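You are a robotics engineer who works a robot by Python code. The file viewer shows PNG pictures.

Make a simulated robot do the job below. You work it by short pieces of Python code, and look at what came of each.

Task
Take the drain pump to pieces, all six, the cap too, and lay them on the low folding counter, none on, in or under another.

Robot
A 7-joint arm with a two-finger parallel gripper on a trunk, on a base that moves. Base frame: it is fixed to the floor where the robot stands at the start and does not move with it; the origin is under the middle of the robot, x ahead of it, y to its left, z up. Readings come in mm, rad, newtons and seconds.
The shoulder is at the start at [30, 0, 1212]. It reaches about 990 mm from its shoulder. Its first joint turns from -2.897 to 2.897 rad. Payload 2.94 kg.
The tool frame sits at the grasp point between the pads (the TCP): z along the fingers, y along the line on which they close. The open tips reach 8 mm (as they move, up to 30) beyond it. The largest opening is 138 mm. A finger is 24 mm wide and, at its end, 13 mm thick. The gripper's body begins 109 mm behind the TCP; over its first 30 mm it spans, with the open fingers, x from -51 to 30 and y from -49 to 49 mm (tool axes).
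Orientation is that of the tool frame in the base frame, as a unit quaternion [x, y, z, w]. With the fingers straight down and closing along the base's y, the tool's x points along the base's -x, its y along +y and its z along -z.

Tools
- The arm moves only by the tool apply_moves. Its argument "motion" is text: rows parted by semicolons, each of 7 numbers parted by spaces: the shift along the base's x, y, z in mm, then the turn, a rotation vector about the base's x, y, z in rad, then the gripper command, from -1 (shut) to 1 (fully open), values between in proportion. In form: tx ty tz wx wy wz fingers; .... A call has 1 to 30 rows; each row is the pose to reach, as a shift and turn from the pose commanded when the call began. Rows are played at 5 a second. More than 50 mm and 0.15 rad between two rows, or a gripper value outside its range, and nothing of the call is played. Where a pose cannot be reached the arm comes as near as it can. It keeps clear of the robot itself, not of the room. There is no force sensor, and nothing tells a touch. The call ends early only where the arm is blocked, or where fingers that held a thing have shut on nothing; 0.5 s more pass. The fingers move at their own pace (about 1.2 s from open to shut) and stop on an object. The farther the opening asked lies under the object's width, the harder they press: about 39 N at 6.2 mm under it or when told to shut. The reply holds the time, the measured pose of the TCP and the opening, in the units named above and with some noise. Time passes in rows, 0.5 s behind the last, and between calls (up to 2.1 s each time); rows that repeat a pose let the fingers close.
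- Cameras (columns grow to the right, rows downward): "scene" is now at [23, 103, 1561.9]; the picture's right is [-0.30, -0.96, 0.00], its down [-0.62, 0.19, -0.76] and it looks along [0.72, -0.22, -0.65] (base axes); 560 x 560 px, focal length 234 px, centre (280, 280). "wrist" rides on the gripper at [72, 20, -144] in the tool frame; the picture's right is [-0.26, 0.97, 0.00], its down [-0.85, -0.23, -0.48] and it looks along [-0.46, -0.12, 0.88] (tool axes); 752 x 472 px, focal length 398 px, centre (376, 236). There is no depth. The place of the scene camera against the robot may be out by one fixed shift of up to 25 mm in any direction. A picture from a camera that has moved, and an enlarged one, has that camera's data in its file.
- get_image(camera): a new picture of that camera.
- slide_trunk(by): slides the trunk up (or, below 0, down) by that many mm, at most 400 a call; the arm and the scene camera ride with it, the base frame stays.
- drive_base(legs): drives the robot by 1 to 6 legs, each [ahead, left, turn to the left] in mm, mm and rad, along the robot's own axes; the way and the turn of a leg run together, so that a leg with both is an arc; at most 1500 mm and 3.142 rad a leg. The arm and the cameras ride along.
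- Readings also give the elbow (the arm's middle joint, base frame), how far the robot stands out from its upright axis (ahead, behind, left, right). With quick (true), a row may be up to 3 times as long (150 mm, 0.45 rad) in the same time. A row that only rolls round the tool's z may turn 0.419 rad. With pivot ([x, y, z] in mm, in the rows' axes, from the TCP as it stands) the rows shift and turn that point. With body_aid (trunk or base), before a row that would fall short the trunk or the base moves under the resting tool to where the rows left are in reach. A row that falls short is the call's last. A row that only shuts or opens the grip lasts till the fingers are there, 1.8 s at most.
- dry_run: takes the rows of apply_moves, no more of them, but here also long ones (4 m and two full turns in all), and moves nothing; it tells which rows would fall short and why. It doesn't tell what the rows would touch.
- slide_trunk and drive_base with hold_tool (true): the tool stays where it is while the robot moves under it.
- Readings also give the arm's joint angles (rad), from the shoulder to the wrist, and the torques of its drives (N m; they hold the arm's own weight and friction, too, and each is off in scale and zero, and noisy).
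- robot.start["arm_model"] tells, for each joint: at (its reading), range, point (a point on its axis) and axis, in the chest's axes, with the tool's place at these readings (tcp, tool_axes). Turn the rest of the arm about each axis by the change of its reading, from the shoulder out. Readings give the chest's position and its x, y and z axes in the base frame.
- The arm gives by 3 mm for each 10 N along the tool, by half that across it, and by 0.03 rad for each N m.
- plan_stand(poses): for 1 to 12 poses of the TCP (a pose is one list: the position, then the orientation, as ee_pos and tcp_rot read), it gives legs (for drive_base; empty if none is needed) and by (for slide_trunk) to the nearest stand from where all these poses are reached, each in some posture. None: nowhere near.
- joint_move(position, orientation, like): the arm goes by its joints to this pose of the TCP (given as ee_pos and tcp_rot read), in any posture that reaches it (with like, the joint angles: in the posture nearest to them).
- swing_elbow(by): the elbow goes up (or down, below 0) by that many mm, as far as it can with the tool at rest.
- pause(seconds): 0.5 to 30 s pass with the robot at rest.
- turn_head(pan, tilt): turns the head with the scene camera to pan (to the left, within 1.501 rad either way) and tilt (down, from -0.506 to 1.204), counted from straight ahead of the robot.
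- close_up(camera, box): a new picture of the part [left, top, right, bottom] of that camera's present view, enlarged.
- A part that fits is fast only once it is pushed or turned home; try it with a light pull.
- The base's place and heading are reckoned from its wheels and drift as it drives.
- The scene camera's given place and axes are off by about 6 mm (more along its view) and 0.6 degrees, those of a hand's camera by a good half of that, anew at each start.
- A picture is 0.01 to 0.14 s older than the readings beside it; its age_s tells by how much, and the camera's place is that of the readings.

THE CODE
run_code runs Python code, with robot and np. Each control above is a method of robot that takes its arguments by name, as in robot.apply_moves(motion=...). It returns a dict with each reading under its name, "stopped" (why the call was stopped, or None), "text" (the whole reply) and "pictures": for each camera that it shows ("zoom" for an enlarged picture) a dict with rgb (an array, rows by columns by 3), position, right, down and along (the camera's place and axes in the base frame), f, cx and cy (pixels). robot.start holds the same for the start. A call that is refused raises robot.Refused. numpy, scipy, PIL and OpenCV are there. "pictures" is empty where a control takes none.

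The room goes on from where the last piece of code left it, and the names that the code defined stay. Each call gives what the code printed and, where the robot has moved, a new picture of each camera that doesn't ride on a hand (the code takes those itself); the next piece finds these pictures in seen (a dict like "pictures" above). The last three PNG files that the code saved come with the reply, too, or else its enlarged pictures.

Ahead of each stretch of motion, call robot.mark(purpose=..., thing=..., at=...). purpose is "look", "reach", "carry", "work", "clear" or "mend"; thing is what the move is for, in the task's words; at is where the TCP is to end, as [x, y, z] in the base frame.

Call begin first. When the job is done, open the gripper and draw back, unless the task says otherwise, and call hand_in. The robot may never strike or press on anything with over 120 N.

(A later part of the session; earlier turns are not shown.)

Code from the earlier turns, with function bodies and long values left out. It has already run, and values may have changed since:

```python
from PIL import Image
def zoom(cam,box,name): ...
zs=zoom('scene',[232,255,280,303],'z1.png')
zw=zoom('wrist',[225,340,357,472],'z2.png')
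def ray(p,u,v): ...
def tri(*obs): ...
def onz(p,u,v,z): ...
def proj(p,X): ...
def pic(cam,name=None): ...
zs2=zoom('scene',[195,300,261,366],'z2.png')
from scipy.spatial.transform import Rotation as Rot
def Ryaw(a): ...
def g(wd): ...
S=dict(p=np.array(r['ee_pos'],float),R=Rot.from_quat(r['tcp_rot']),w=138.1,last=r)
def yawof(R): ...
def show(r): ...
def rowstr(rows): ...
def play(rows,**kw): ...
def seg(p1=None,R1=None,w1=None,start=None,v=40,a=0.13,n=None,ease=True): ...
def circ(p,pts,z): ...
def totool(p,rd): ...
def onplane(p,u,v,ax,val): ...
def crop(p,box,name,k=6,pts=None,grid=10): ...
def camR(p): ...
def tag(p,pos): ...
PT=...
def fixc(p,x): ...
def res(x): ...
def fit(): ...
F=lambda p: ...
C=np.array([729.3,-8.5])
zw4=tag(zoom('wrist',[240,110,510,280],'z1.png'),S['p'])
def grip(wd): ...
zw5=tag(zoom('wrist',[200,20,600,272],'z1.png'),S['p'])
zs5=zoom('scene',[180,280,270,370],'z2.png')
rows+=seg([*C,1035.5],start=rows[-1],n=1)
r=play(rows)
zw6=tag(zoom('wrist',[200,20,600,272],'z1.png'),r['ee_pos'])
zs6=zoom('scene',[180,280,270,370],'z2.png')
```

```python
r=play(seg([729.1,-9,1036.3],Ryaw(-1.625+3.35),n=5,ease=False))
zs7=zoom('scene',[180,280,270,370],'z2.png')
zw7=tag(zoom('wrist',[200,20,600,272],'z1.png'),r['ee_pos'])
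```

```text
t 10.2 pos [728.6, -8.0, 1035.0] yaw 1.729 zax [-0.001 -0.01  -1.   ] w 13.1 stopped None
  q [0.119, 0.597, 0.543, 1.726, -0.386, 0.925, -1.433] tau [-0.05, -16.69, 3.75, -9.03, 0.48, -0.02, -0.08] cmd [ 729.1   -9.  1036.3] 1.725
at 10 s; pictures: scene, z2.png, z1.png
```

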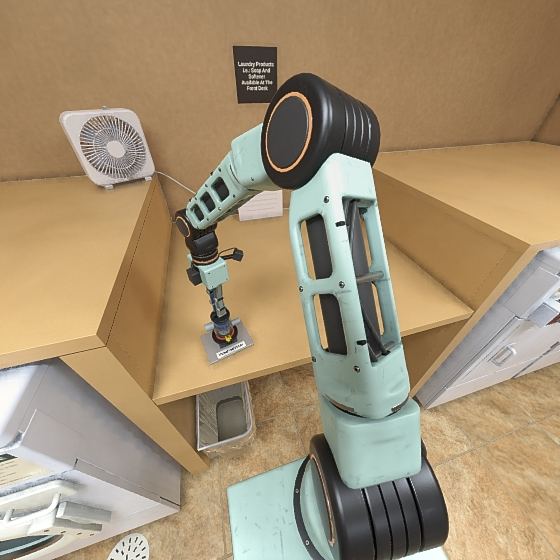

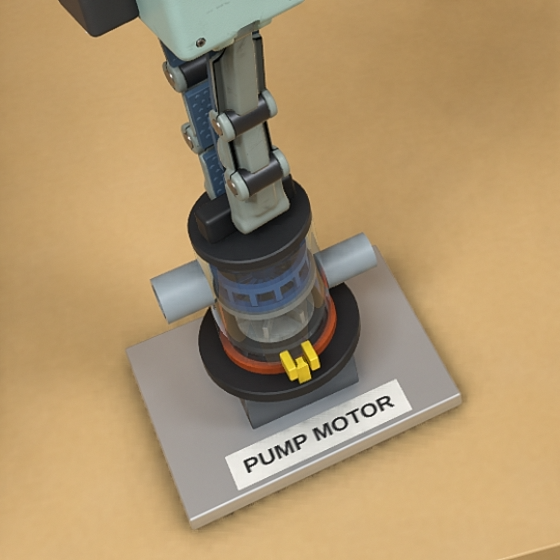

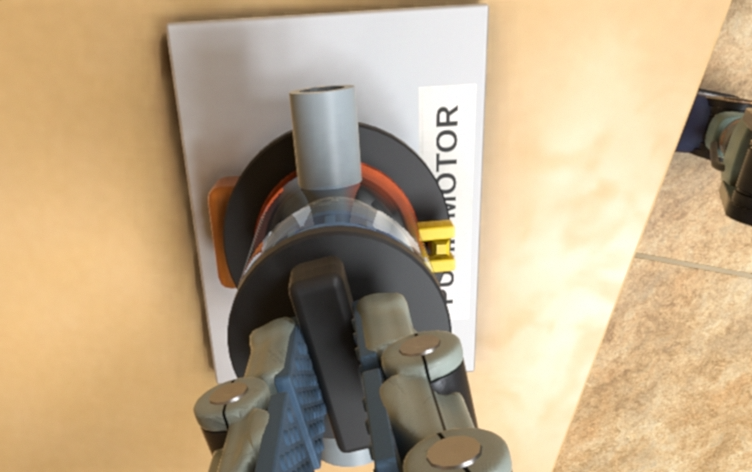

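```python
def side(ps,box,name,k=2):
    ims=[Image.fromarray(p['rgb']).crop(box).resize(((box[2]-box[0])*k,(box[3]-box[1])*k),Image.BICUBIC) for p in ps]
    o=Image.new('RGB',(sum(i.width for i in ims),ims[0].height));x=0
    for i in ims:o.paste(i,(x,0));x+=i.width
    o.save(name)
side([zs5,zs6,zs7],[145,170,395,410],'z1.png',2)
import cv2
def shift(a,b,box,m=15):
    A=cv2.cvtColor(a['rgb'],cv2.COLOR_RGB2GRAY).astype('f');B=cv2.cvtColor(b['rgb'],cv2.COLOR_RGB2GRAY).astype('f')
    A=a['rgb'].astype('f');B=b['rgb'].astype('f')
    k=4
    t=cv2.resize(A[box[1]:box[3],box[0]:box[2]],None,fx=k,fy=k);s=cv2.resize(B[box[1]-m:box[3]+m,box[0]-m:box[2]+m],None,fx=k,fy=k)
    c=cv2.matchTemplate(s,t,cv2.TM_CCOEFF_NORMED);_,mx,_,l=cv2.minMaxLoc(c);return (l[0]/k-m,l[1]/k-m,round(mx,2))
for n,b in [('portL',[145,262,195,328]),('portR',[340,230,392,285]),('cap rim',[188,235,260,272]),('cap rim R',[290,215,322,260]),('label',[225,380,415,490]),('basket',[225,285,310,310]),('ring',[220,335,270,375]),('impeller',[240,322,305,342]),('fork',[302,343,322,372])]:
    print(n,shift(zs5,zs6,b),shift(zs5,zs7,b))
print(proj(F(zs5),[[*C,970],[*C,971]]))
zs7b=zoom('scene',[200,305,245,350],'z2.png')
side([zw5,zw6,zw7],[160,80,530,350],'z3.png',2)
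```

```text
portL (-0.75, 0.25, 1.0) (-2.25, 0.75, 0.98)
portR (-0.5, 0.0, 1.0) (-3.25, -4.25, 0.98)
cap rim (-0.75, 0.0, 0.92) (-4.0, -3.5, 0.96)
cap rim R (-0.75, -0.75, 1.0) (-3.5, -3.75, 0.99)
label (-0.5, 0.25, 1.0) (-0.25, 0.25, 1.0)
basket (-0.5, 0.25, 0.99) (-2.25, -2.0, 0.96)
ring (-0.5, 0.25, 0.99) (-0.5, 0.25, 0.97)
impeller (-0.5, 0.0, 0.99) (-0.25, 0.0, 0.97)
fork (-0.5, 0.25, 0.99) (0.0, -2.5, 0.9)
[[260.9551 256.3292]
 [260.6277 255.0415]]
at 10 s; pictures: z1.png, z2.png
```

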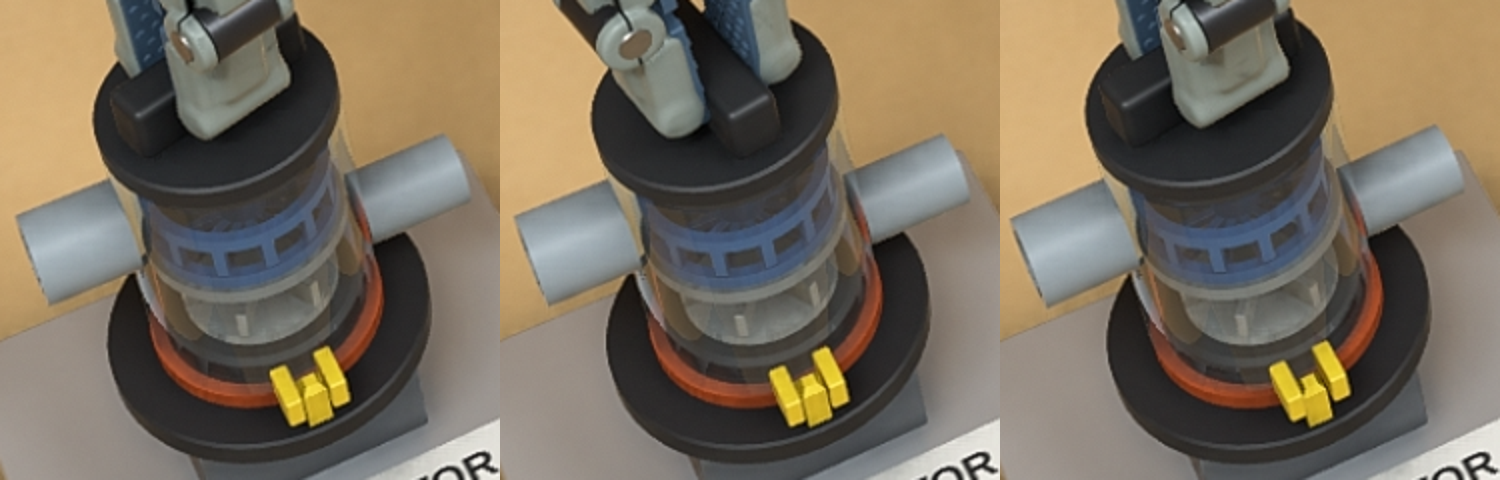

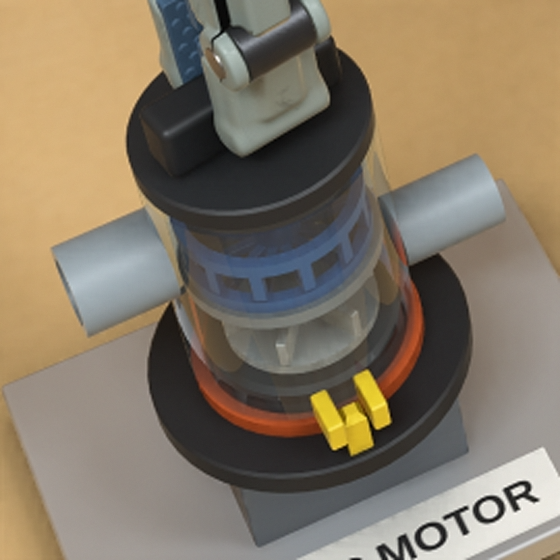

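```python
rows=seg([729.3,-9,1034.6],Ryaw(-1.625+5.0),n=5,ease=False)
print(robot.dry_run(motion=rowstr(rows))['text'])
r=play(rows)
zs8=zoom('scene',[180,280,270,370],'z2.png')
zw8=tag(zoom('wrist',[200,20,600,272],'z1.png'),r['ee_pos'])
BX=[('portL',[145,262,195,328]),('portR',[340,230,392,285]),('cap rim',[188,235,260,272]),('cap rim R',[290,215,322,260]),('label',[225,380,415,490]),('basket',[225,285,310,310]),('ring',[220,335,270,375]),('impeller',[240,322,305,342]),('fork',[302,343,322,372])]
for n,b in BX: print(n,shift(zs5,zs8,b))
```

```text
every row is in reach
t 11.6 pos [729.1, -7.5, 1034.7] yaw -2.905 zax [ 0.002 -0.002 -1.   ] w 13.1 stopped None
  q [0.361, 0.731, 0.908, 1.724, -0.668, 1.025, -2.875] tau [-0.31, -14.52, 5.5, -7.13, 0.5, 0.15, -0.01] cmd [ 729.3   -9.  1034.6] -2.908
portL (-1.25, 2.5, 0.98)
portR (-2.25, -2.0, 0.98)
cap rim (-2.75, -1.5, 0.93)
cap rim R (-2.5, -2.25, 0.99)
label (-0.25, 0.25, 1.0)
basket (-1.25, 0.25, 0.96)
ring (-0.25, 0.5, 0.97)
impeller (-0.25, 0.25, 0.98)
fork (0.5, -0.75, 0.95)
at 12 s; pictures: scene, z2.png, z1.png
```

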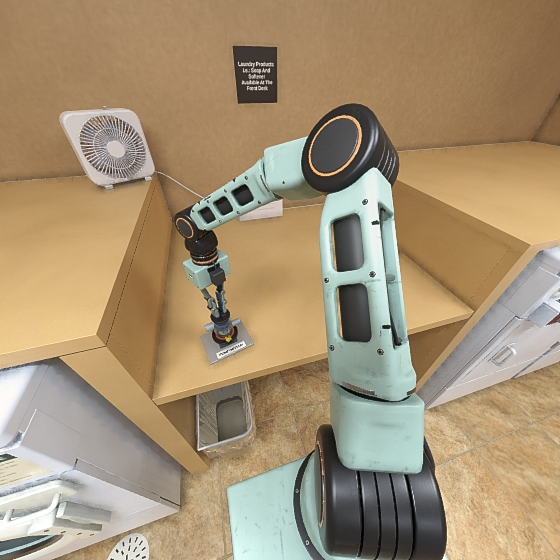

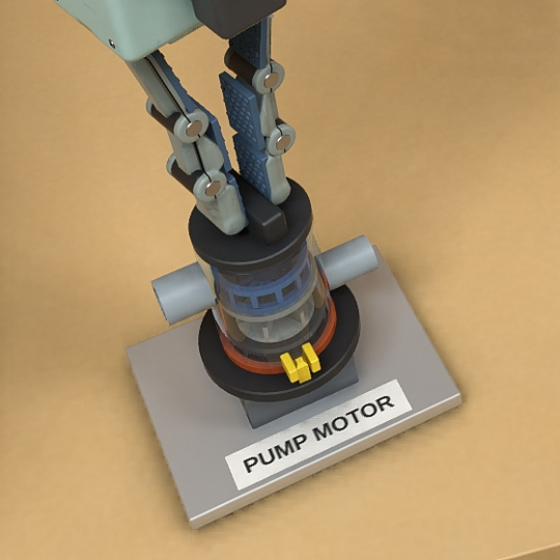

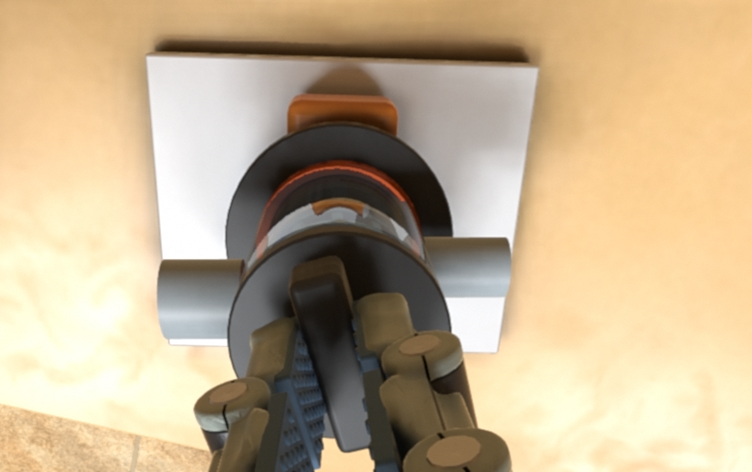

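```python
r=play(seg([729.3,-8.7,1039],n=1))
zs9=zoom('scene',[180,280,270,370],'z2.png')
for n,b in BX: print(n,shift(zs8,zs9,b))
```

```text
t 12.2 pos [727.4, -7.2, 1037.2] yaw -2.909 zax [ 0.007 -0.005 -1.   ] w 13.1 stopped None
  q [0.361, 0.723, 0.909, 1.728, -0.665, 1.025, -2.871] tau [-0.08, -15.46, 6.74, -8.53, 0.64, 0.53, -0.09] cmd [ 729.3   -8.7 1039. ] -2.908
portL (-0.25, -2.5, 0.99)
portR (0.5, -2.25, 0.99)
cap rim (0.0, -2.25, 1.0)
cap rim R (0.25, -2.25, 1.0)
label (0.5, -0.25, 1.0)
basket (0.0, -2.25, 0.99)
ring (0.5, -0.25, 0.98)
impeller (0.5, -0.5, 0.98)
fork (0.0, -1.75, 0.95)
at 12 s; pictures: scene, z2.png
```

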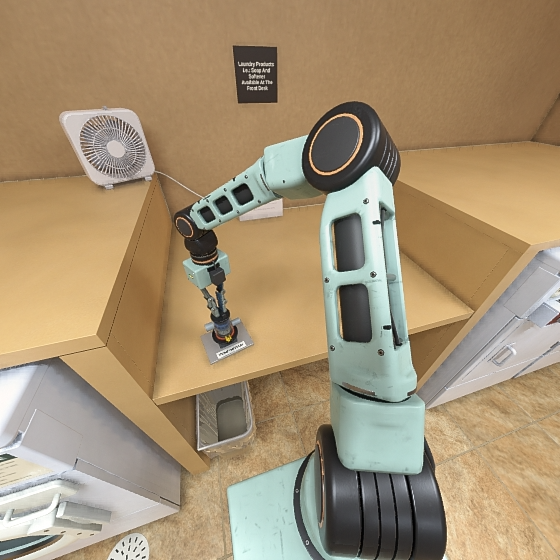

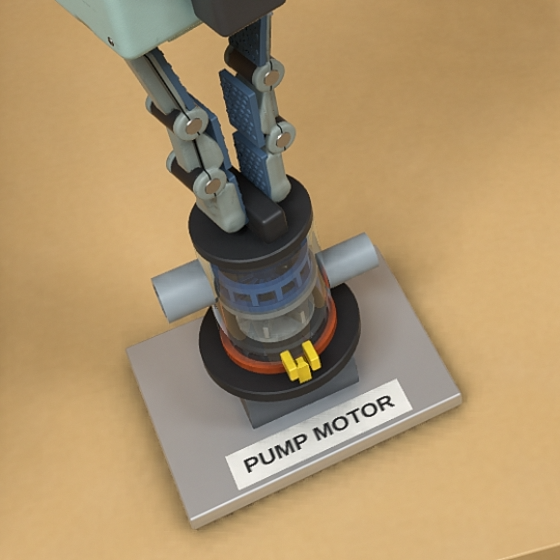

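```python
robot.mark(purpose='work',thing='drain pump cap',at=[*C,1034.3])
rows=seg([729.3,-8.7,1034.2],n=1)
rows+=[(rows[-1][0],rows[-1][1],60)]
r=play(rows)
rows=seg(None,Ryaw(-1.625+5.0-np.pi/2),n=4,ease=False)
rows+=seg(None,Ryaw(-1.625+5.0-np.pi),start=rows[-1],n=4,ease=False)
r=play(rows)
zs10=zoom('scene',[180,280,270,370],'z2.png')
zw10=tag(zoom('wrist',[200,20,600,272],'z1.png'),r['ee_pos'])
for n,b in BX: print(n,shift(zs5,zs10,b))
```

```text
t 13.0 pos [728.4, -8.1, 1034.0] yaw -2.911 zax [-0.002 -0.002 -1.   ] w 60.0 stopped None
  q [0.358, 0.733, 0.906, 1.723, -0.665, 1.026, -2.873] tau [0.76, -15.47, 5.78, -8.9, 0.07, 0.23, -0.03] cmd [ 729.3   -8.7 1034.2] -2.908
t 15.2 pos [728.1, -8.3, 1034.0] yaw 0.235 zax [-0.     0.004 -1.   ] w 60.0 stopped None
  q [-0.136, 0.546, 0.19, 1.726, -0.124, 0.881, -0.141] tau [0.69, -16.81, 1.35, -9.47, -0.04, 0.27, -0.02] cmd [ 729.3   -8.7 1034.2] 0.233
portL (-0.25, 1.0, 0.96)
portR (-1.25, -2.25, 0.99)
cap rim (1.5, -3.5, 0.83)
cap rim R (-1.5, -3.5, 0.99)
label (0.0, 0.0, 1.0)
basket (-0.5, -1.0, 0.97)
ring (0.0, 0.25, 0.99)
impeller (0.0, 0.0, 0.98)
fork (0.75, -1.25, 0.94)
at 15 s; pictures: scene, z2.png, z1.png
```

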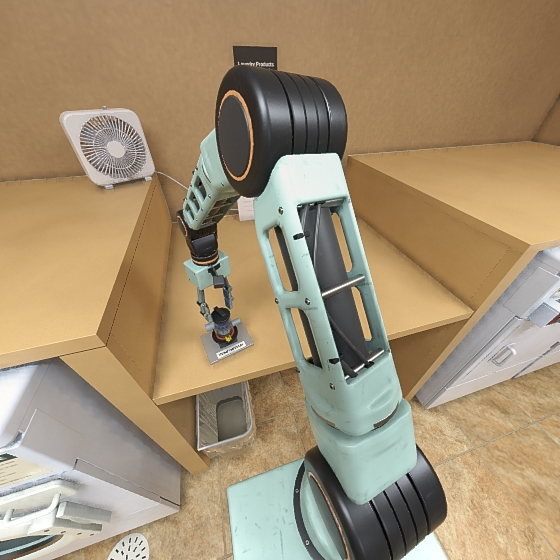

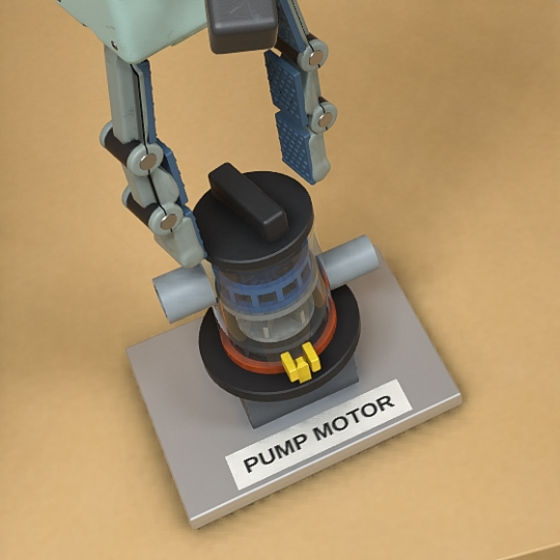

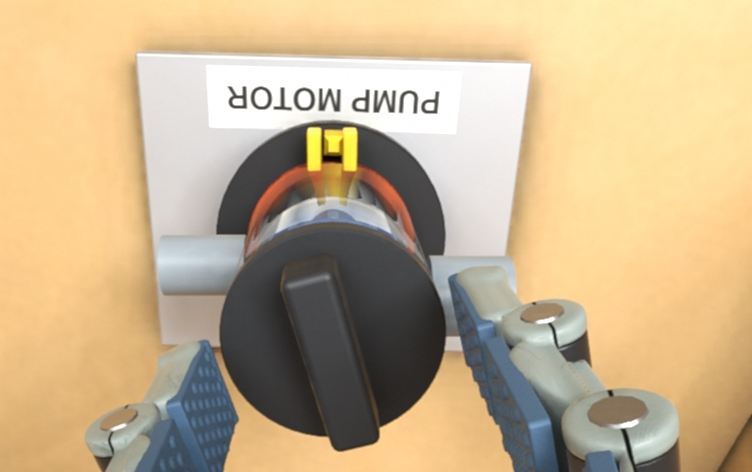

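```python
tag(zw5,[728.8,-8.3,1031.4])
PT['plate nl']+=[(zw5,181,14),(zw6,523,45),(zw8,169,345),(zw10,530,64)]
PT['plate fl']+=[(zw5,505,22),(zw6,513,340),(zw8,147,55)]
PT['plate nr']+=[(zw5,202,379),(zw6,131,80),(zw7,487,5),(zw8,497,352),(zw10,137,54)]
PT['plate fr']=[(zw6,184,362),(zw7,167,26),(zw8,538,68),(zw10,161,345)]
X=fit()
print(X[20:].reshape(-1,3)[[4,5,6,12]].mean(0))
for z in (998,1001,1004): print(circ(F(zw10),[(219,335),(446,328),(333,228),(325,436)],z))
for z in (905,910,915): print(circ(F(zw10),[(217,230),(445,240),(250,155),(410,152)],z),circ(F(zw8),[(226,230),(452,230),(340,125),(260,158),(420,158)],z))
```

```text
cost 88.95992833555135 117
[ 1.8177 -1.0583  1.2421  0.0027 -0.0034  0.0052 -0.3761 16.7151 14.1838 -0.0061 -0.0035 -0.0046  4.6378 -1.5819 -0.0023 11.7484  7.803  28.915
 33.1368  0.7693]
[0.4465 0.2696 1.0968 0.0021 0.0011 0.0014 3.3721 3.4163 2.4529 0.0038 0.0037 0.0033 0.8413 2.3088 0.0033 0.1233 0.9606 1.0815 0.4051 0.2102]
lab bl [678.   41.5 872.8] [1.2 0.6 2.4]
lab tl [698.2  40.3 874. ] [0.8 0.5 2. ]
lab tr [692.2 -54.9 873.5] [1.3 0.9 2.4]
lab br [670.6 -53.  874.2] [1.2 0.9 2.4]
plate nr [666.2 -79.  872.3] [0.4 0.4 1.8]
plate fl [792.   60.1 872.5] [0.6 0.4 2. ]
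plate nl [675.3  67.4 872.1] [0.4 0.4 1.7]
portL [732.8  41.8 967.1] [0.6 0.4 1.7]
bar nl bot [725.3  15.1 999.6] [0.6 0.5 1.6]
bar fr top [ 733.4  -32.9 1013.1] [0.6 0.7 1.7]
bar nr top [ 721.9  -31.1 1014.4] [0.6 1.  2. ]
corner [668.9 241.9 858.6] [2.1 1.3 4.3]
plate fr [782.1 -85.8 874.3] [0.6 0.6 2.5]
[728.9018  -9.3042 872.7962]
(array([728.5,  -9.4]), np.float64(58.7), 0.12)
(array([727.2,  -9.4]), np.float64(57.7), 0.12)
(array([725.9,  -9.4]), np.float64(56.7), 0.12)
(array([729.2,  -9.5]), np.float64(84.4), 0.06) (array([726.9,  -9.1]), np.float64(84.1), 0.08)
(array([727.8,  -9.4]), np.float64(82.8), 0.06) (array([728.3,  -9.1]), np.float64(82.5), 0.08)
(array([726.4,  -9.4]), np.float64(81.3), 0.05) (array([729.8,  -9.1]), np.float64(81.0), 0.08)
at 15 s; pictures: none, as the robot has not moved
```

```python
C=np.array([728.5,-9.2])
r=play([(np.array([*C,1034.2]),S['R'],0)])
y0=-1.625+5.0-np.pi
rows=seg([*C,1034.9],Ryaw(y0+1.58),n=4,ease=False)
rows+=seg([*C,1035.7],Ryaw(y0+3.16),start=rows[-1],n=4,ease=False)
r=play(rows)
zs11=zoom('scene',[180,280,270,370],'z1.png')
for n,b in BX: print(n,shift(zs5,zs11,b))
r=play(seg([*C,1040.5],n=1))
zs12=zoom('scene',[180,280,270,370],'z2.png')
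for n,b in BX: print(n,shift(zs11,zs12,b))
```

```text
t 16.1 pos [728.8, -8.8, 1033.2] yaw 0.235 zax [-0.002  0.004 -1.   ] w 13.3 stopped None
  q [-0.136, 0.546, 0.19, 1.726, -0.124, 0.881, -0.143] tau [0.03, -16.18, 1.67, -9.83, 0.17, 0.06, -0.02] cmd [ 728.5   -9.2 1034.2] 0.233
t 18.2 pos [729.3, -7.7, 1034.9] yaw -2.889 zax [ 0.001 -0.006 -1.   ] w 13.3 stopped None
  q [0.363, 0.733, 0.913, 1.723, -0.67, 1.031, -2.889] tau [-0.1, -15.55, 6.21, -8.09, 0.55, -0.02, -0.06] cmd [ 728.5   -9.2 1035.7] -2.890
portL (-1.0, 0.5, 0.98)
portR (-2.5, -3.25, 0.98)
cap rim (-2.75, -5.5, 0.89)
cap rim R (-2.25, -5.75, 0.98)
label (-0.25, -0.5, 1.0)
basket (-0.75, -1.5, 0.96)
ring (-0.25, -0.5, 0.97)
impeller (-0.5, -0.75, 0.98)
fork (0.25, -2.0, 0.94)
t 18.9 pos [727.6, -7.9, 1040.1] yaw -2.891 zax [-0.004  0.001 -1.   ] w 13.3 stopped None
  q [0.372, 0.726, 0.922, 1.717, -0.66, 1.042, -2.897] tau [0.88, -15.47, 5.87, -9.56, 0.09, 0.16, 0.01] cmd [ 728.5   -9.2 1040.5] -2.890
portL (-2.75, -5.5, 0.98)
portR (-1.5, -3.75, 0.99)
cap rim (-2.5, -6.0, 1.0)
cap rim R (-2.0, -5.5, 0.99)
label (0.25, 0.0, 1.0)
basket (-2.0, -5.0, 0.97)
ring (0.5, -0.25, 0.96)
impeller (0.0, -0.5, 0.84)
fork (-2.0, -3.75, 0.89)
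at 19 s; pictures: scene, z1.png, z2.png
```

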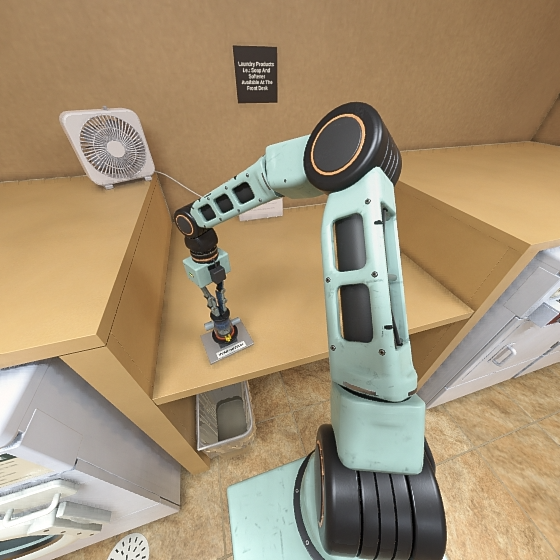

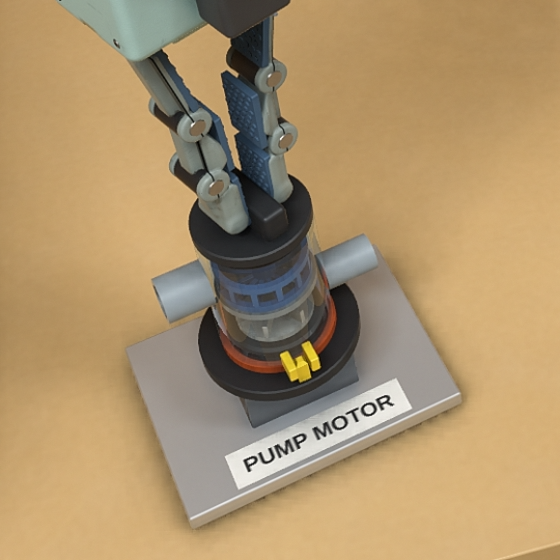

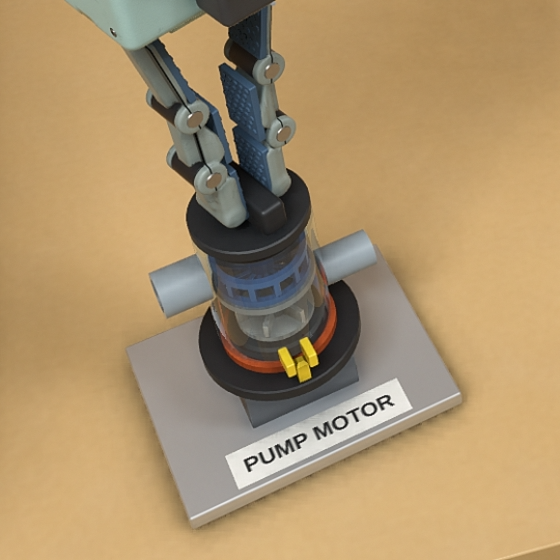

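```python
z=zoom('scene',[202,304,241,343],'z1.png')
z=zoom('wrist',[290,70,490,196],'z2.png')
side([zs5,zs8,zs11,zs12],[145,170,395,410],'z3.png',2)
```

```text
at 19 s; pictures: z1.png, z2.png, z3.png
```

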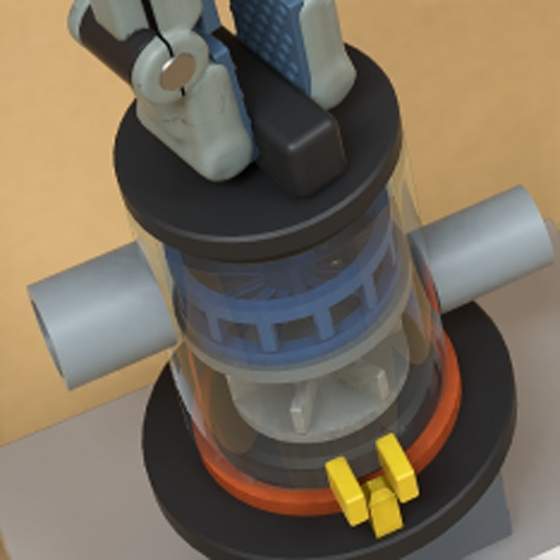

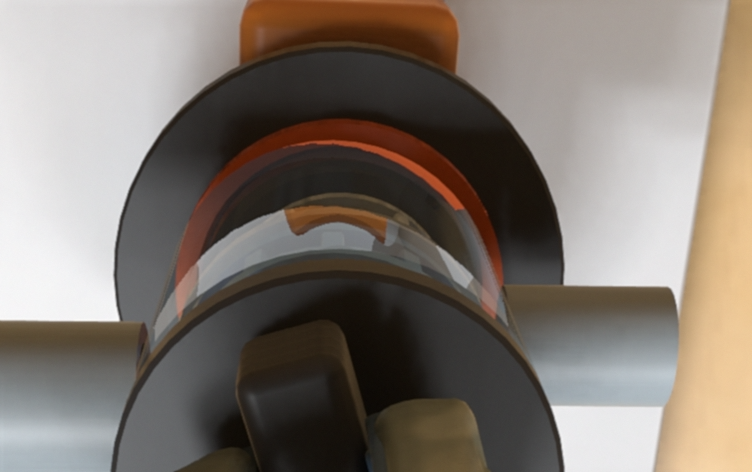

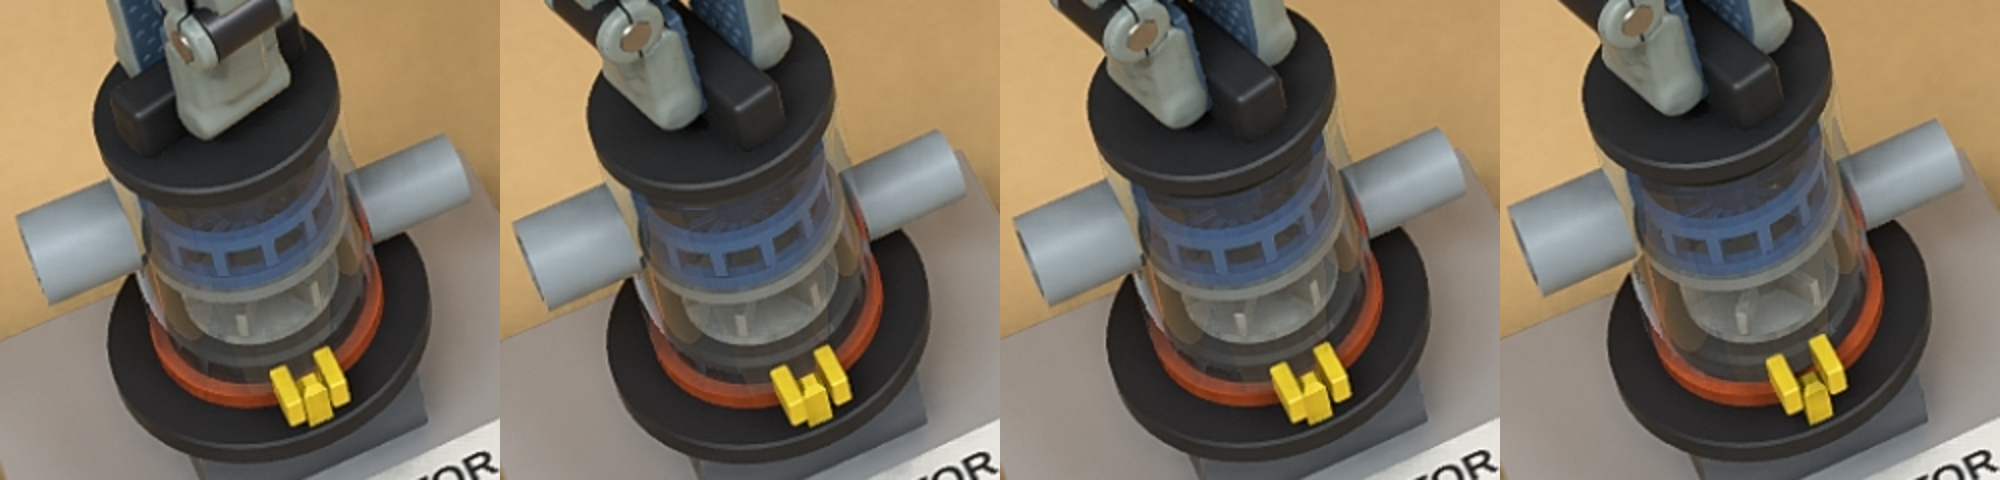

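```python
robot.mark(purpose='work',thing='drain pump cap',at=[*C,1039.7])
rows=seg([*C,1035.5],n=1)
rows+=[(rows[-1][0],rows[-1][1],60)]
r=play(rows)
y1=y0+3.16
rows=[(S['p'].copy(),Ryaw(y1-2*np.pi*i/16),60) for i in range(1,17)]
print(robot.dry_run(motion=rowstr(rows))['text'])
r=play(rows)
zw13=tag(zoom('wrist',[200,20,600,272],'z1.png'),r['ee_pos'])
```

```text
t 20.0 pos [727.7, -8.2, 1034.8] yaw -2.893 zax [-0.002 -0.002 -1.   ] w 59.7 stopped None
  q [0.365, 0.731, 0.915, 1.724, -0.667, 1.03, -2.887] tau [0.07, -15.73, 5.55, -8.48, 0.04, 0.23, 0.03] cmd [ 728.5   -9.2 1035.5] -2.890
would fall short: row 9, 10, 11, 12, 13, 14, 15 (row 9: joint 7 at its end (1 is at the shoulder); short by 0.0 mm and 2.234 rad; another posture of the arm reaches the last pose; with body_aid the robot looks for a place from which the rows are in reach)
t 23.6 pos [727.8, -7.8, 1034.1] yaw -2.895 zax [ 0.006  0.003 -1.   ] w 59.7 stopped None
  q [-0.672, 0.588, -0.522, 1.73, 0.36, 0.916, 2.609] tau [0.4, -16.09, -1.71, -9.46, -0.02, 0.07, -0.07] cmd [ 728.5   -9.2 1035.5] -2.890
at 24 s; pictures: scene, z1.png
```

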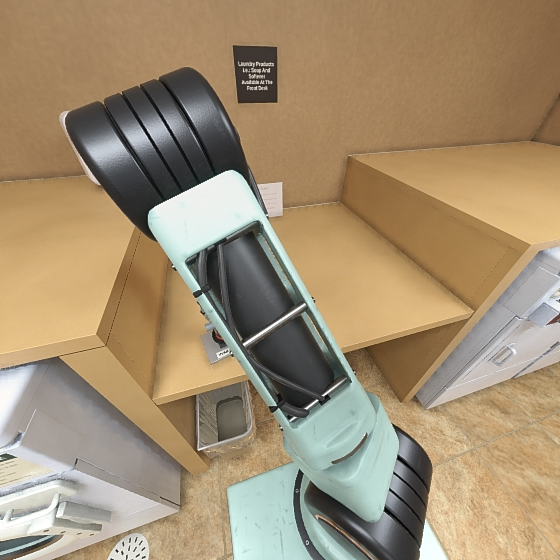

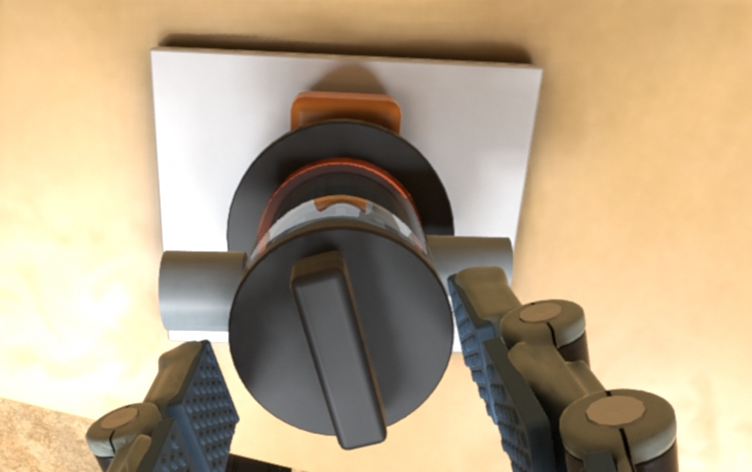

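```python
r=grip(0)
y2=y1-2*np.pi
rows=seg([*C,1036.5],Ryaw(y2+1.57),n=4,ease=False)
rows+=seg([*C,1037.4],Ryaw(y2+3.13),start=rows[-1],n=4,ease=False)
rows+=seg([*C,1041],start=rows[-1],n=1)
r=play(rows)
zs14=zoom('scene',[180,280,270,370],'z1.png')
for n,b in BX: print(n,shift(zs11,zs14,b))
```

```text
t 24.6 pos [727.6, -7.9, 1033.8] yaw -2.893 zax [ 0.002  0.    -1.   ] w 13.2 stopped None
  q [-0.672, 0.59, -0.522, 1.728, 0.358, 0.918, 2.611] tau [-0.27, -15.99, -2.07, -9.44, 0.04, 0.17, -0.02] cmd [ 728.5   -9.2 1035.5] -2.890
t 26.7 pos [728.8, -8.5, 1039.3] yaw 0.249 zax [ 0.    -0.004 -1.   ] w 13.2 stopped None
  q [-0.141, 0.534, 0.185, 1.724, -0.126, 0.894, -0.154] tau [-0.74, -17.32, 2.26, -8.84, 0.49, 0.78, 0.08] cmd [ 728.5   -9.2 1041. ] 0.240
portL (-0.75, -2.75, 0.99)
portR (0.0, -2.25, 0.99)
cap rim (-1.0, -4.25, 0.99)
cap rim R (-0.75, -4.5, 0.99)
label (0.25, 0.0, 1.0)
basket (-0.25, -2.25, 0.98)
ring (0.25, -0.25, 0.99)
impeller (0.25, -0.25, 0.95)
fork (0.0, -1.75, 0.96)
at 27 s; pictures: scene, z1.png
```

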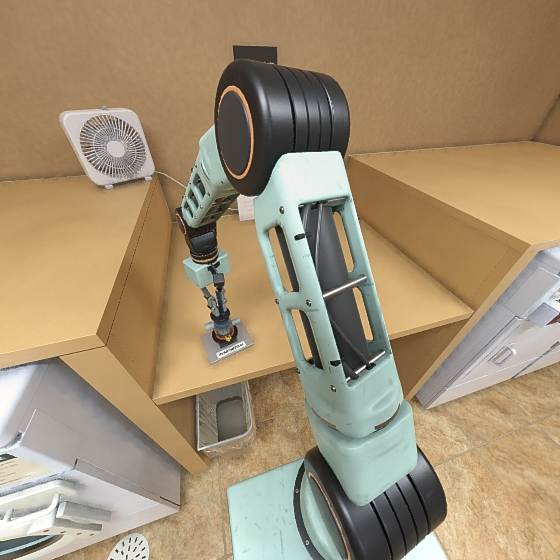

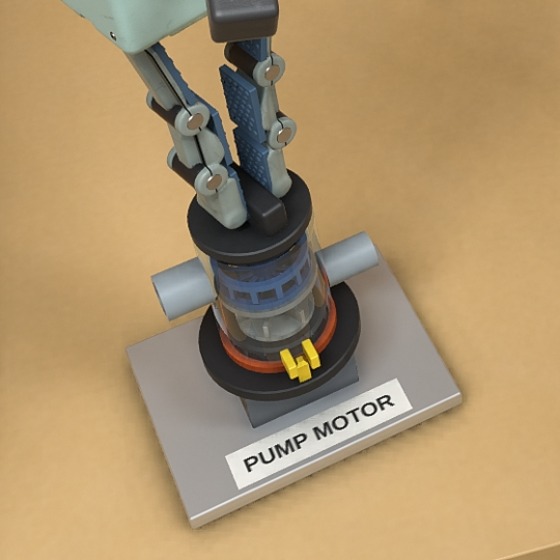

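```python
rows=seg([*C,1041],Ryaw(y2+4.7),n=4,ease=False)
rows+=seg([*C,1041.5],Ryaw(y2+6.27),start=rows[-1],n=4,ease=False)
r=play(rows)
zs15=zoom('scene',[180,280,270,370],'z1.png')
for n,b in BX: print(n,shift(zs11,zs15,b))
```

```text
t 28.8 pos [728.8, -8.0, 1040.9] yaw -2.905 zax [-0.002 -0.    -1.   ] w 13.2 stopped None
  q [0.363, 0.717, 0.909, 1.723, -0.651, 1.033, -2.89] tau [0.63, -14.93, 5.65, -9.4, 0.04, -0.01, -0.07] cmd [ 728.5   -9.2 1041.5] -2.903
portL (0.25, -2.0, 0.98)
portR (1.25, 0.5, 0.99)
cap rim (-4.0, -6.75, 0.94)
cap rim R (-2.75, -9.5, 0.92)
label (0.0, 0.25, 1.0)
basket (0.5, -0.5, 0.98)
ring (-0.25, 0.25, 0.97)
impeller (0.0, 0.25, 0.98)
fork (-0.25, 0.0, 0.99)
at 29 s; pictures: scene, z1.png
```

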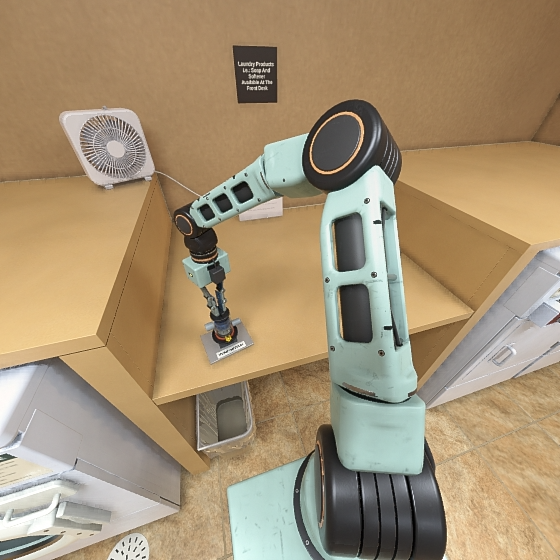

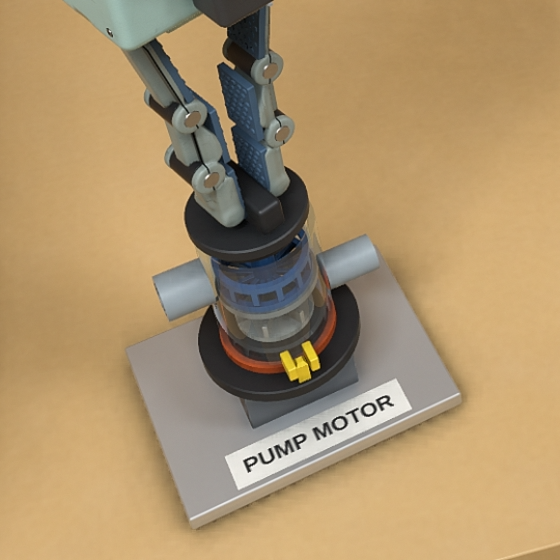

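```python
N=np.array([0.958,-0.287]);T=np.array([0.287,0.958])
def spot(n,t): return N*n+T*t
capxy=spot(675,-170)
robot.mark(purpose='carry',thing='drain pump cap',at=[*capxy,908])
r=play(seg([*C,1075],n=3))
zs16=zoom('scene',[185,285,255,355],'z1.png')
zw16=tag(zoom('wrist',[200,20,600,272],'z2.png'),r['ee_pos'])
def zat(p,u,v,xy):
    o,d=ray(p,u,v);t=((np.array(xy)-o[:2])@d[:2])/(d[:2]@d[:2]);return (o+d*t).round(1)
P=dict(zip(PT,X[20:].reshape(-1,3)))
print(zat(F(zs2),501,365,P['plate nr'][:2]),zat(F(zs2),502,378,P['plate nr'][:2]),zat(F(zs2),132,539,P['plate nl'][:2]),zat(F(zs2),137,550,P['plate nl'][:2]))
print(zat(F(zs),516,486,P['plate nr'][:2]),zat(F(zs),516,505,P['plate nr'][:2]),zat(F(zw),521,27,P['plate nl'][:2]),zat(F(zw),523,10,P['plate nl'][:2]))
```

```text
t 29.8 pos [727.4, -8.2, 1074.6] yaw -2.905 zax [-0.002 -0.    -1.   ] w 13.2 stopped None
  q [0.387, 0.672, 0.948, 1.691, -0.604, 1.1, -2.922] tau [0.6, -15.7, 5.27, -9.27, 0.07, 0.18, -0.01] cmd [ 728.5   -9.2 1075. ] -2.903
[666.1 -79.1 872.9] [666.2 -78.9 864.1] [675.4  68.  872.1] [675.4  67.7 864.1]
[666.2 -78.8 873.2] [666.2 -78.8 863.9] [675.7  68.1 872.6] [675.6  68.  863.1]
at 30 s; pictures: scene, z1.png, z2.png
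```

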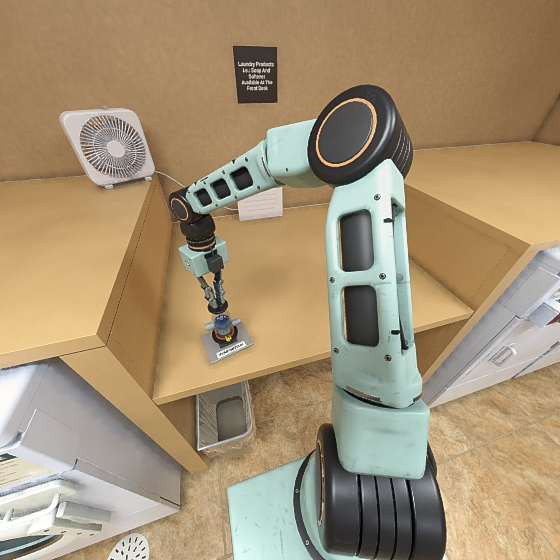

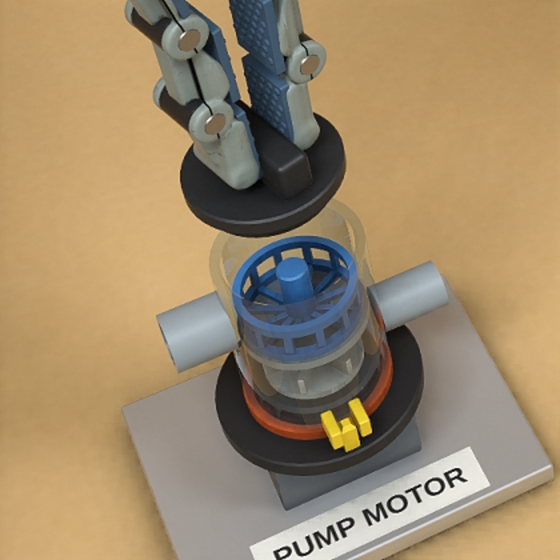

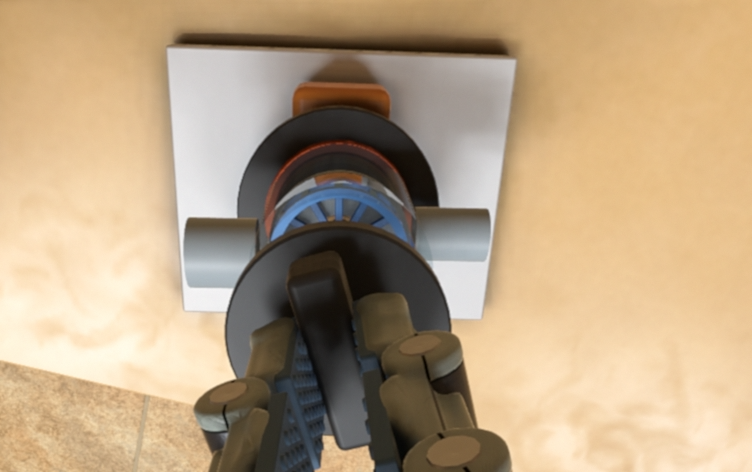

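```python
AM=robot.start['arm_model']
def jac(rd):
    q=np.array(rd['joint angles'])-AM['at'];pts=[np.array(p,float) for p in AM['point']]+[np.array(AM['tcp'],float)];ax=[np.array(a,float) for a in AM['axis']]
    for i in range(7):
        Q=Rot.from_rotvec(ax[i]*q[i])
        for j in range(i+1,8): pts[j]=pts[i]+Q.apply(pts[j]-pts[i])
        for j in range(i+1,7): ax[j]=Q.apply(ax[j])
    Cx=np.array(rd['chest axes']).T
    return np.array([Cx@np.cross(ax[i],pts[7]-pts[i])/1000 for i in range(7)])
def force(rd,ref):
    return (-np.linalg.lstsq(jac(rd),np.array(rd['joint torques'])-ref['joint torques'],rcond=None)[0]).round(1)
def path(wps,R1=None,w1=None,v=45,a=0.14,rad=45,n=None,rspan=(0,1),wspan=(0,1)):
    pts=[S['p']]+[np.array(p,float) for p in wps]; D=[pts[0]]
    for i in range(1,len(pts)-1):
        u=pts[i-1]-pts[i];x=pts[i+1]-pts[i];lu,lx=np.linalg.norm(u),np.linalg.norm(x)
        A=pts[i]+u/lu*min(rad,lu*0.5);B=pts[i]+x/lx*min(rad,lx*0.5)
        D+=[(1-t)**2*A+2*t*(1-t)*pts[i]+t*t*B for t in np.linspace(0,1,15)]
    D.append(pts[-1]);D=np.array(D);L=np.r_[0,np.cumsum(np.linalg.norm(np.diff(D,axis=0),axis=1))]
    R1=S['R'] if R1 is None else R1;w1=S['w'] if w1 is None else w1
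    rv=(R1*S['R'].inv()).as_rotvec()
    if n is None:n=int(np.ceil(max(1.35*L[-1]/v,np.linalg.norm(rv)/a/(rspan[1]-rspan[0]),2)))
    out=[]
    for i in range(1,n+1):
        t=i/n;s=(0.3*t+0.7*(3*t*t-2*t**3))*L[-1]
        fr=np.clip((t-rspan[0])/(rspan[1]-rspan[0]),0,1);fw=np.clip((t-wspan[0])/(wspan[1]-wspan[0]),0,1)
        out.append((np.array([np.interp(s,L,D[:,k]) for k in range(3)]),Rot.from_rotvec(rv*fr)*S['R'],S['w']+(w1-S['w'])*fw))
    return out
def go(rows):
    t=robot.dry_run(motion=rowstr(rows))['text']
    if 'every row is in reach' not in t: raise RuntimeError(t)
    return play(rows)
rows=path([[*(C*0.55+capxy*0.45),1075],[*capxy,990],[*capxy,914]],Ryaw(1.45),rad=60)
rref=go(rows)
zw17=tag(pic('wrist','z2.png'),rref['ee_pos'])
sc=pic('scene');u,v=proj(F(sc),[*capxy,880]);print(u,v)
zs17=zoom('scene',[int(u-35),int(v-35),int(u+35),int(v+35)],'z1.png')
```

```text
t 33.1 pos [598.0, -356.1, 914.4] yaw 1.448 zax [-0.006 -0.002 -1.   ] w 13.2 stopped None
  q [0.71, 0.799, 0.333, 1.728, -0.389, 0.682, -1.901] tau [1.04, -19.12, 2.49, -8.04, -0.01, 0.1, -0.04] cmd [ 597.9 -356.6  914. ] 1.450
330.91902776416805 319.18400477074334
at 33 s; pictures: scene, z2.png, z1.png
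```

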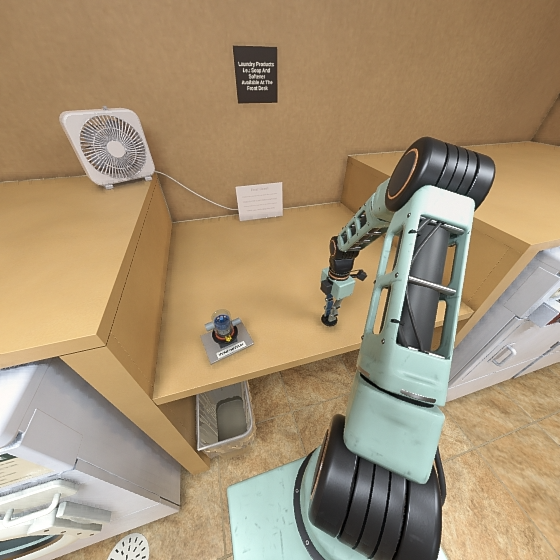

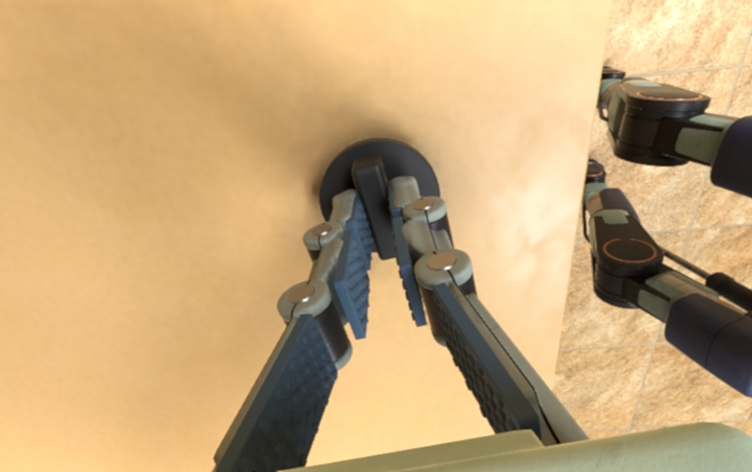

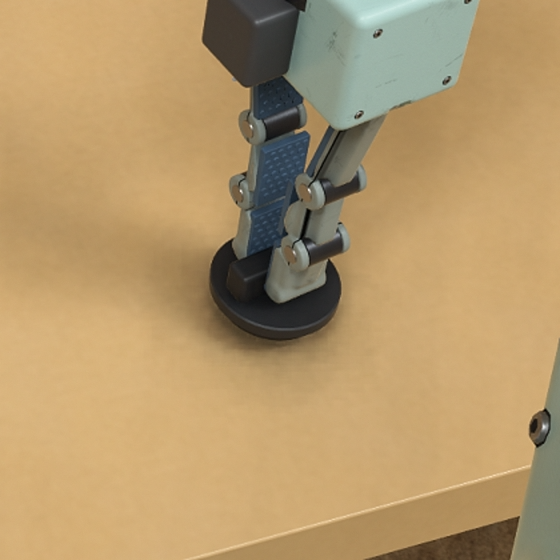

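```python
r=play(seg([*capxy,906.5],n=2))
print(force(r,rref))
zs18=zoom('scene',[int(u-35),int(v-35),int(u+35),int(v+35)],'z1.png')
print(shift(zs17,zs18,[205,290,345,345]),proj(F(zs18),[[*capxy,880],[*capxy,872.5]]))
zp18=zoom('scene',[202,304,245,347],'z2.png')
```

```text
t 33.8 pos [598.1, -355.1, 907.1] yaw 1.449 zax [-0.003 -0.003 -1.   ] w 13.2 stopped None
  q [0.709, 0.813, 0.328, 1.728, -0.394, 0.667, -1.899] tau [1.03, -17.31, 3.13, -7.22, 0.09, -0.02, -0.1] cmd [ 597.9 -356.6  906.5] 1.450
[-0.7 -0.6  3.4]
(-1.5, 11.0, 0.98) [[287.5108 281.3616]
 [285.1211 292.0217]]
at 34 s; pictures: scene, z1.png, z2.png
```

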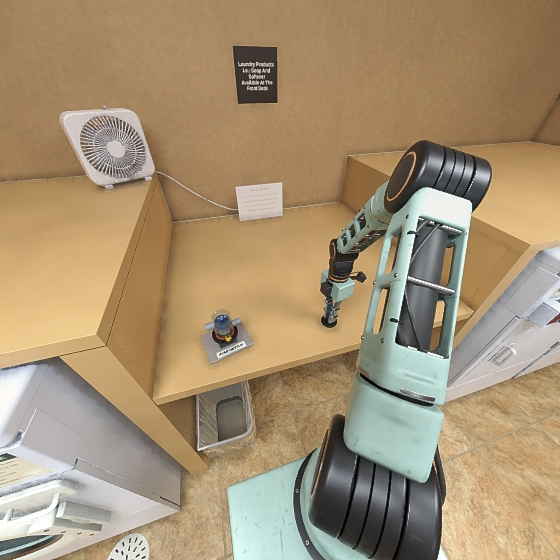

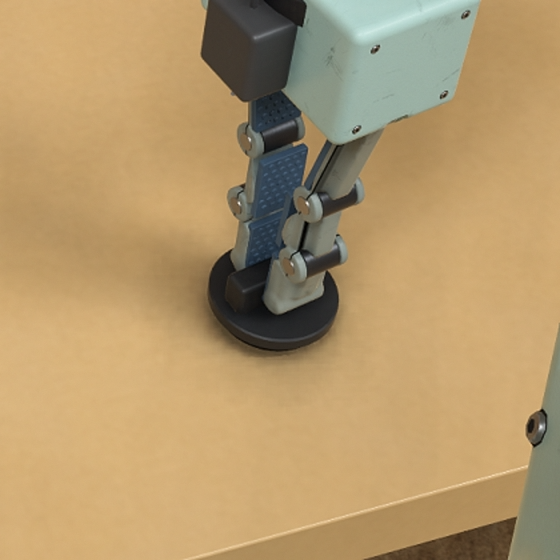

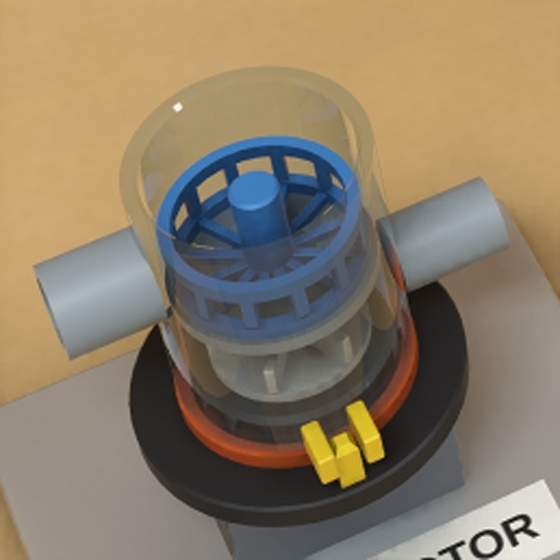

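```python
r=play(seg([*capxy,904.5],n=1))
print(force(r,rref))
zs19=zoom('scene',[int(u-35),int(v-35),int(u+35),int(v+35)],'z1.png')
print(shift(zs18,zs19,[205,315,345,355]))
robot.mark(purpose='clear',thing='drain pump cap',at=[*capxy,960])
r=grip(24)
zs20=zoom('scene',[int(u-35),int(v-35),int(u+35),int(v+35)],'z1.png')
print(shift(zs18,zs20,[205,315,345,355]),force(r,rref))
zw20=tag(zoom('wrist',[240,110,510,280],'z2.png'),r['ee_pos'])
f=F(zp18)
print('stem top',zat(f,256,188,C),'housing top',zat(f,247,174,C),'basket top',zat(f,259,221,C),'stem base',zat(f,268,250,C),'flange',zat(f,299,374,C))
print(circ(f,[(230,192),(281,184),(253,171),(259,205)],986),circ(f,[(119,195),(375,155),(262,66),(235,283)],993),circ(f,[(136,195),(357,155),(258,80),(237,268)],993),circ(f,[(157,238),(360,205),(268,137),(247,305)],971))
```

```text
t 34.4 pos [598.0, -355.2, 906.9] yaw 1.452 zax [ 0.001 -0.001 -1.   ] w 13.2 stopped None
  q [0.712, 0.815, 0.33, 1.728, -0.393, 0.665, -1.902] tau [0.37, -15.73, 2.33, -6.82, 0.0, -0.32, 0.01] cmd [ 597.9 -356.6  904.5] 1.450
[-1.5  0.   7.4]
(0.0, 0.0, 1.0)
t 35.1 pos [596.6, -354.5, 904.6] yaw 1.452 zax [ 0.003 -0.003 -1.   ] w 23.9 stopped None
  q [0.709, 0.819, 0.326, 1.731, -0.396, 0.654, -1.899] tau [-0.1, -18.89, 2.81, -7.63, 0.0, 0.09, -0.02] cmd [ 597.9 -356.6  904.5] 1.450
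(0.0, 5.0, 0.87) [-0.5 -1.3  0.2]
stem top [728.4  -9.6 982.3] housing top [728.7  -8.4 987.9] basket top [728.7  -8.4 970.7] stem base [728.6  -8.8 959.7] flange [728.6  -8.7 910.8]
(array([725.3,  -8.8]), np.float64(11.2), 0.25) (array([725.,  -8.]), np.float64(61.5), 1.67) (array([725. ,  -7.8]), np.float64(53.3), 1.49) (array([729.1,  -8.6]), np.float64(48.9), 0.84)
at 35 s; pictures: scene, z1.png, z2.png
```

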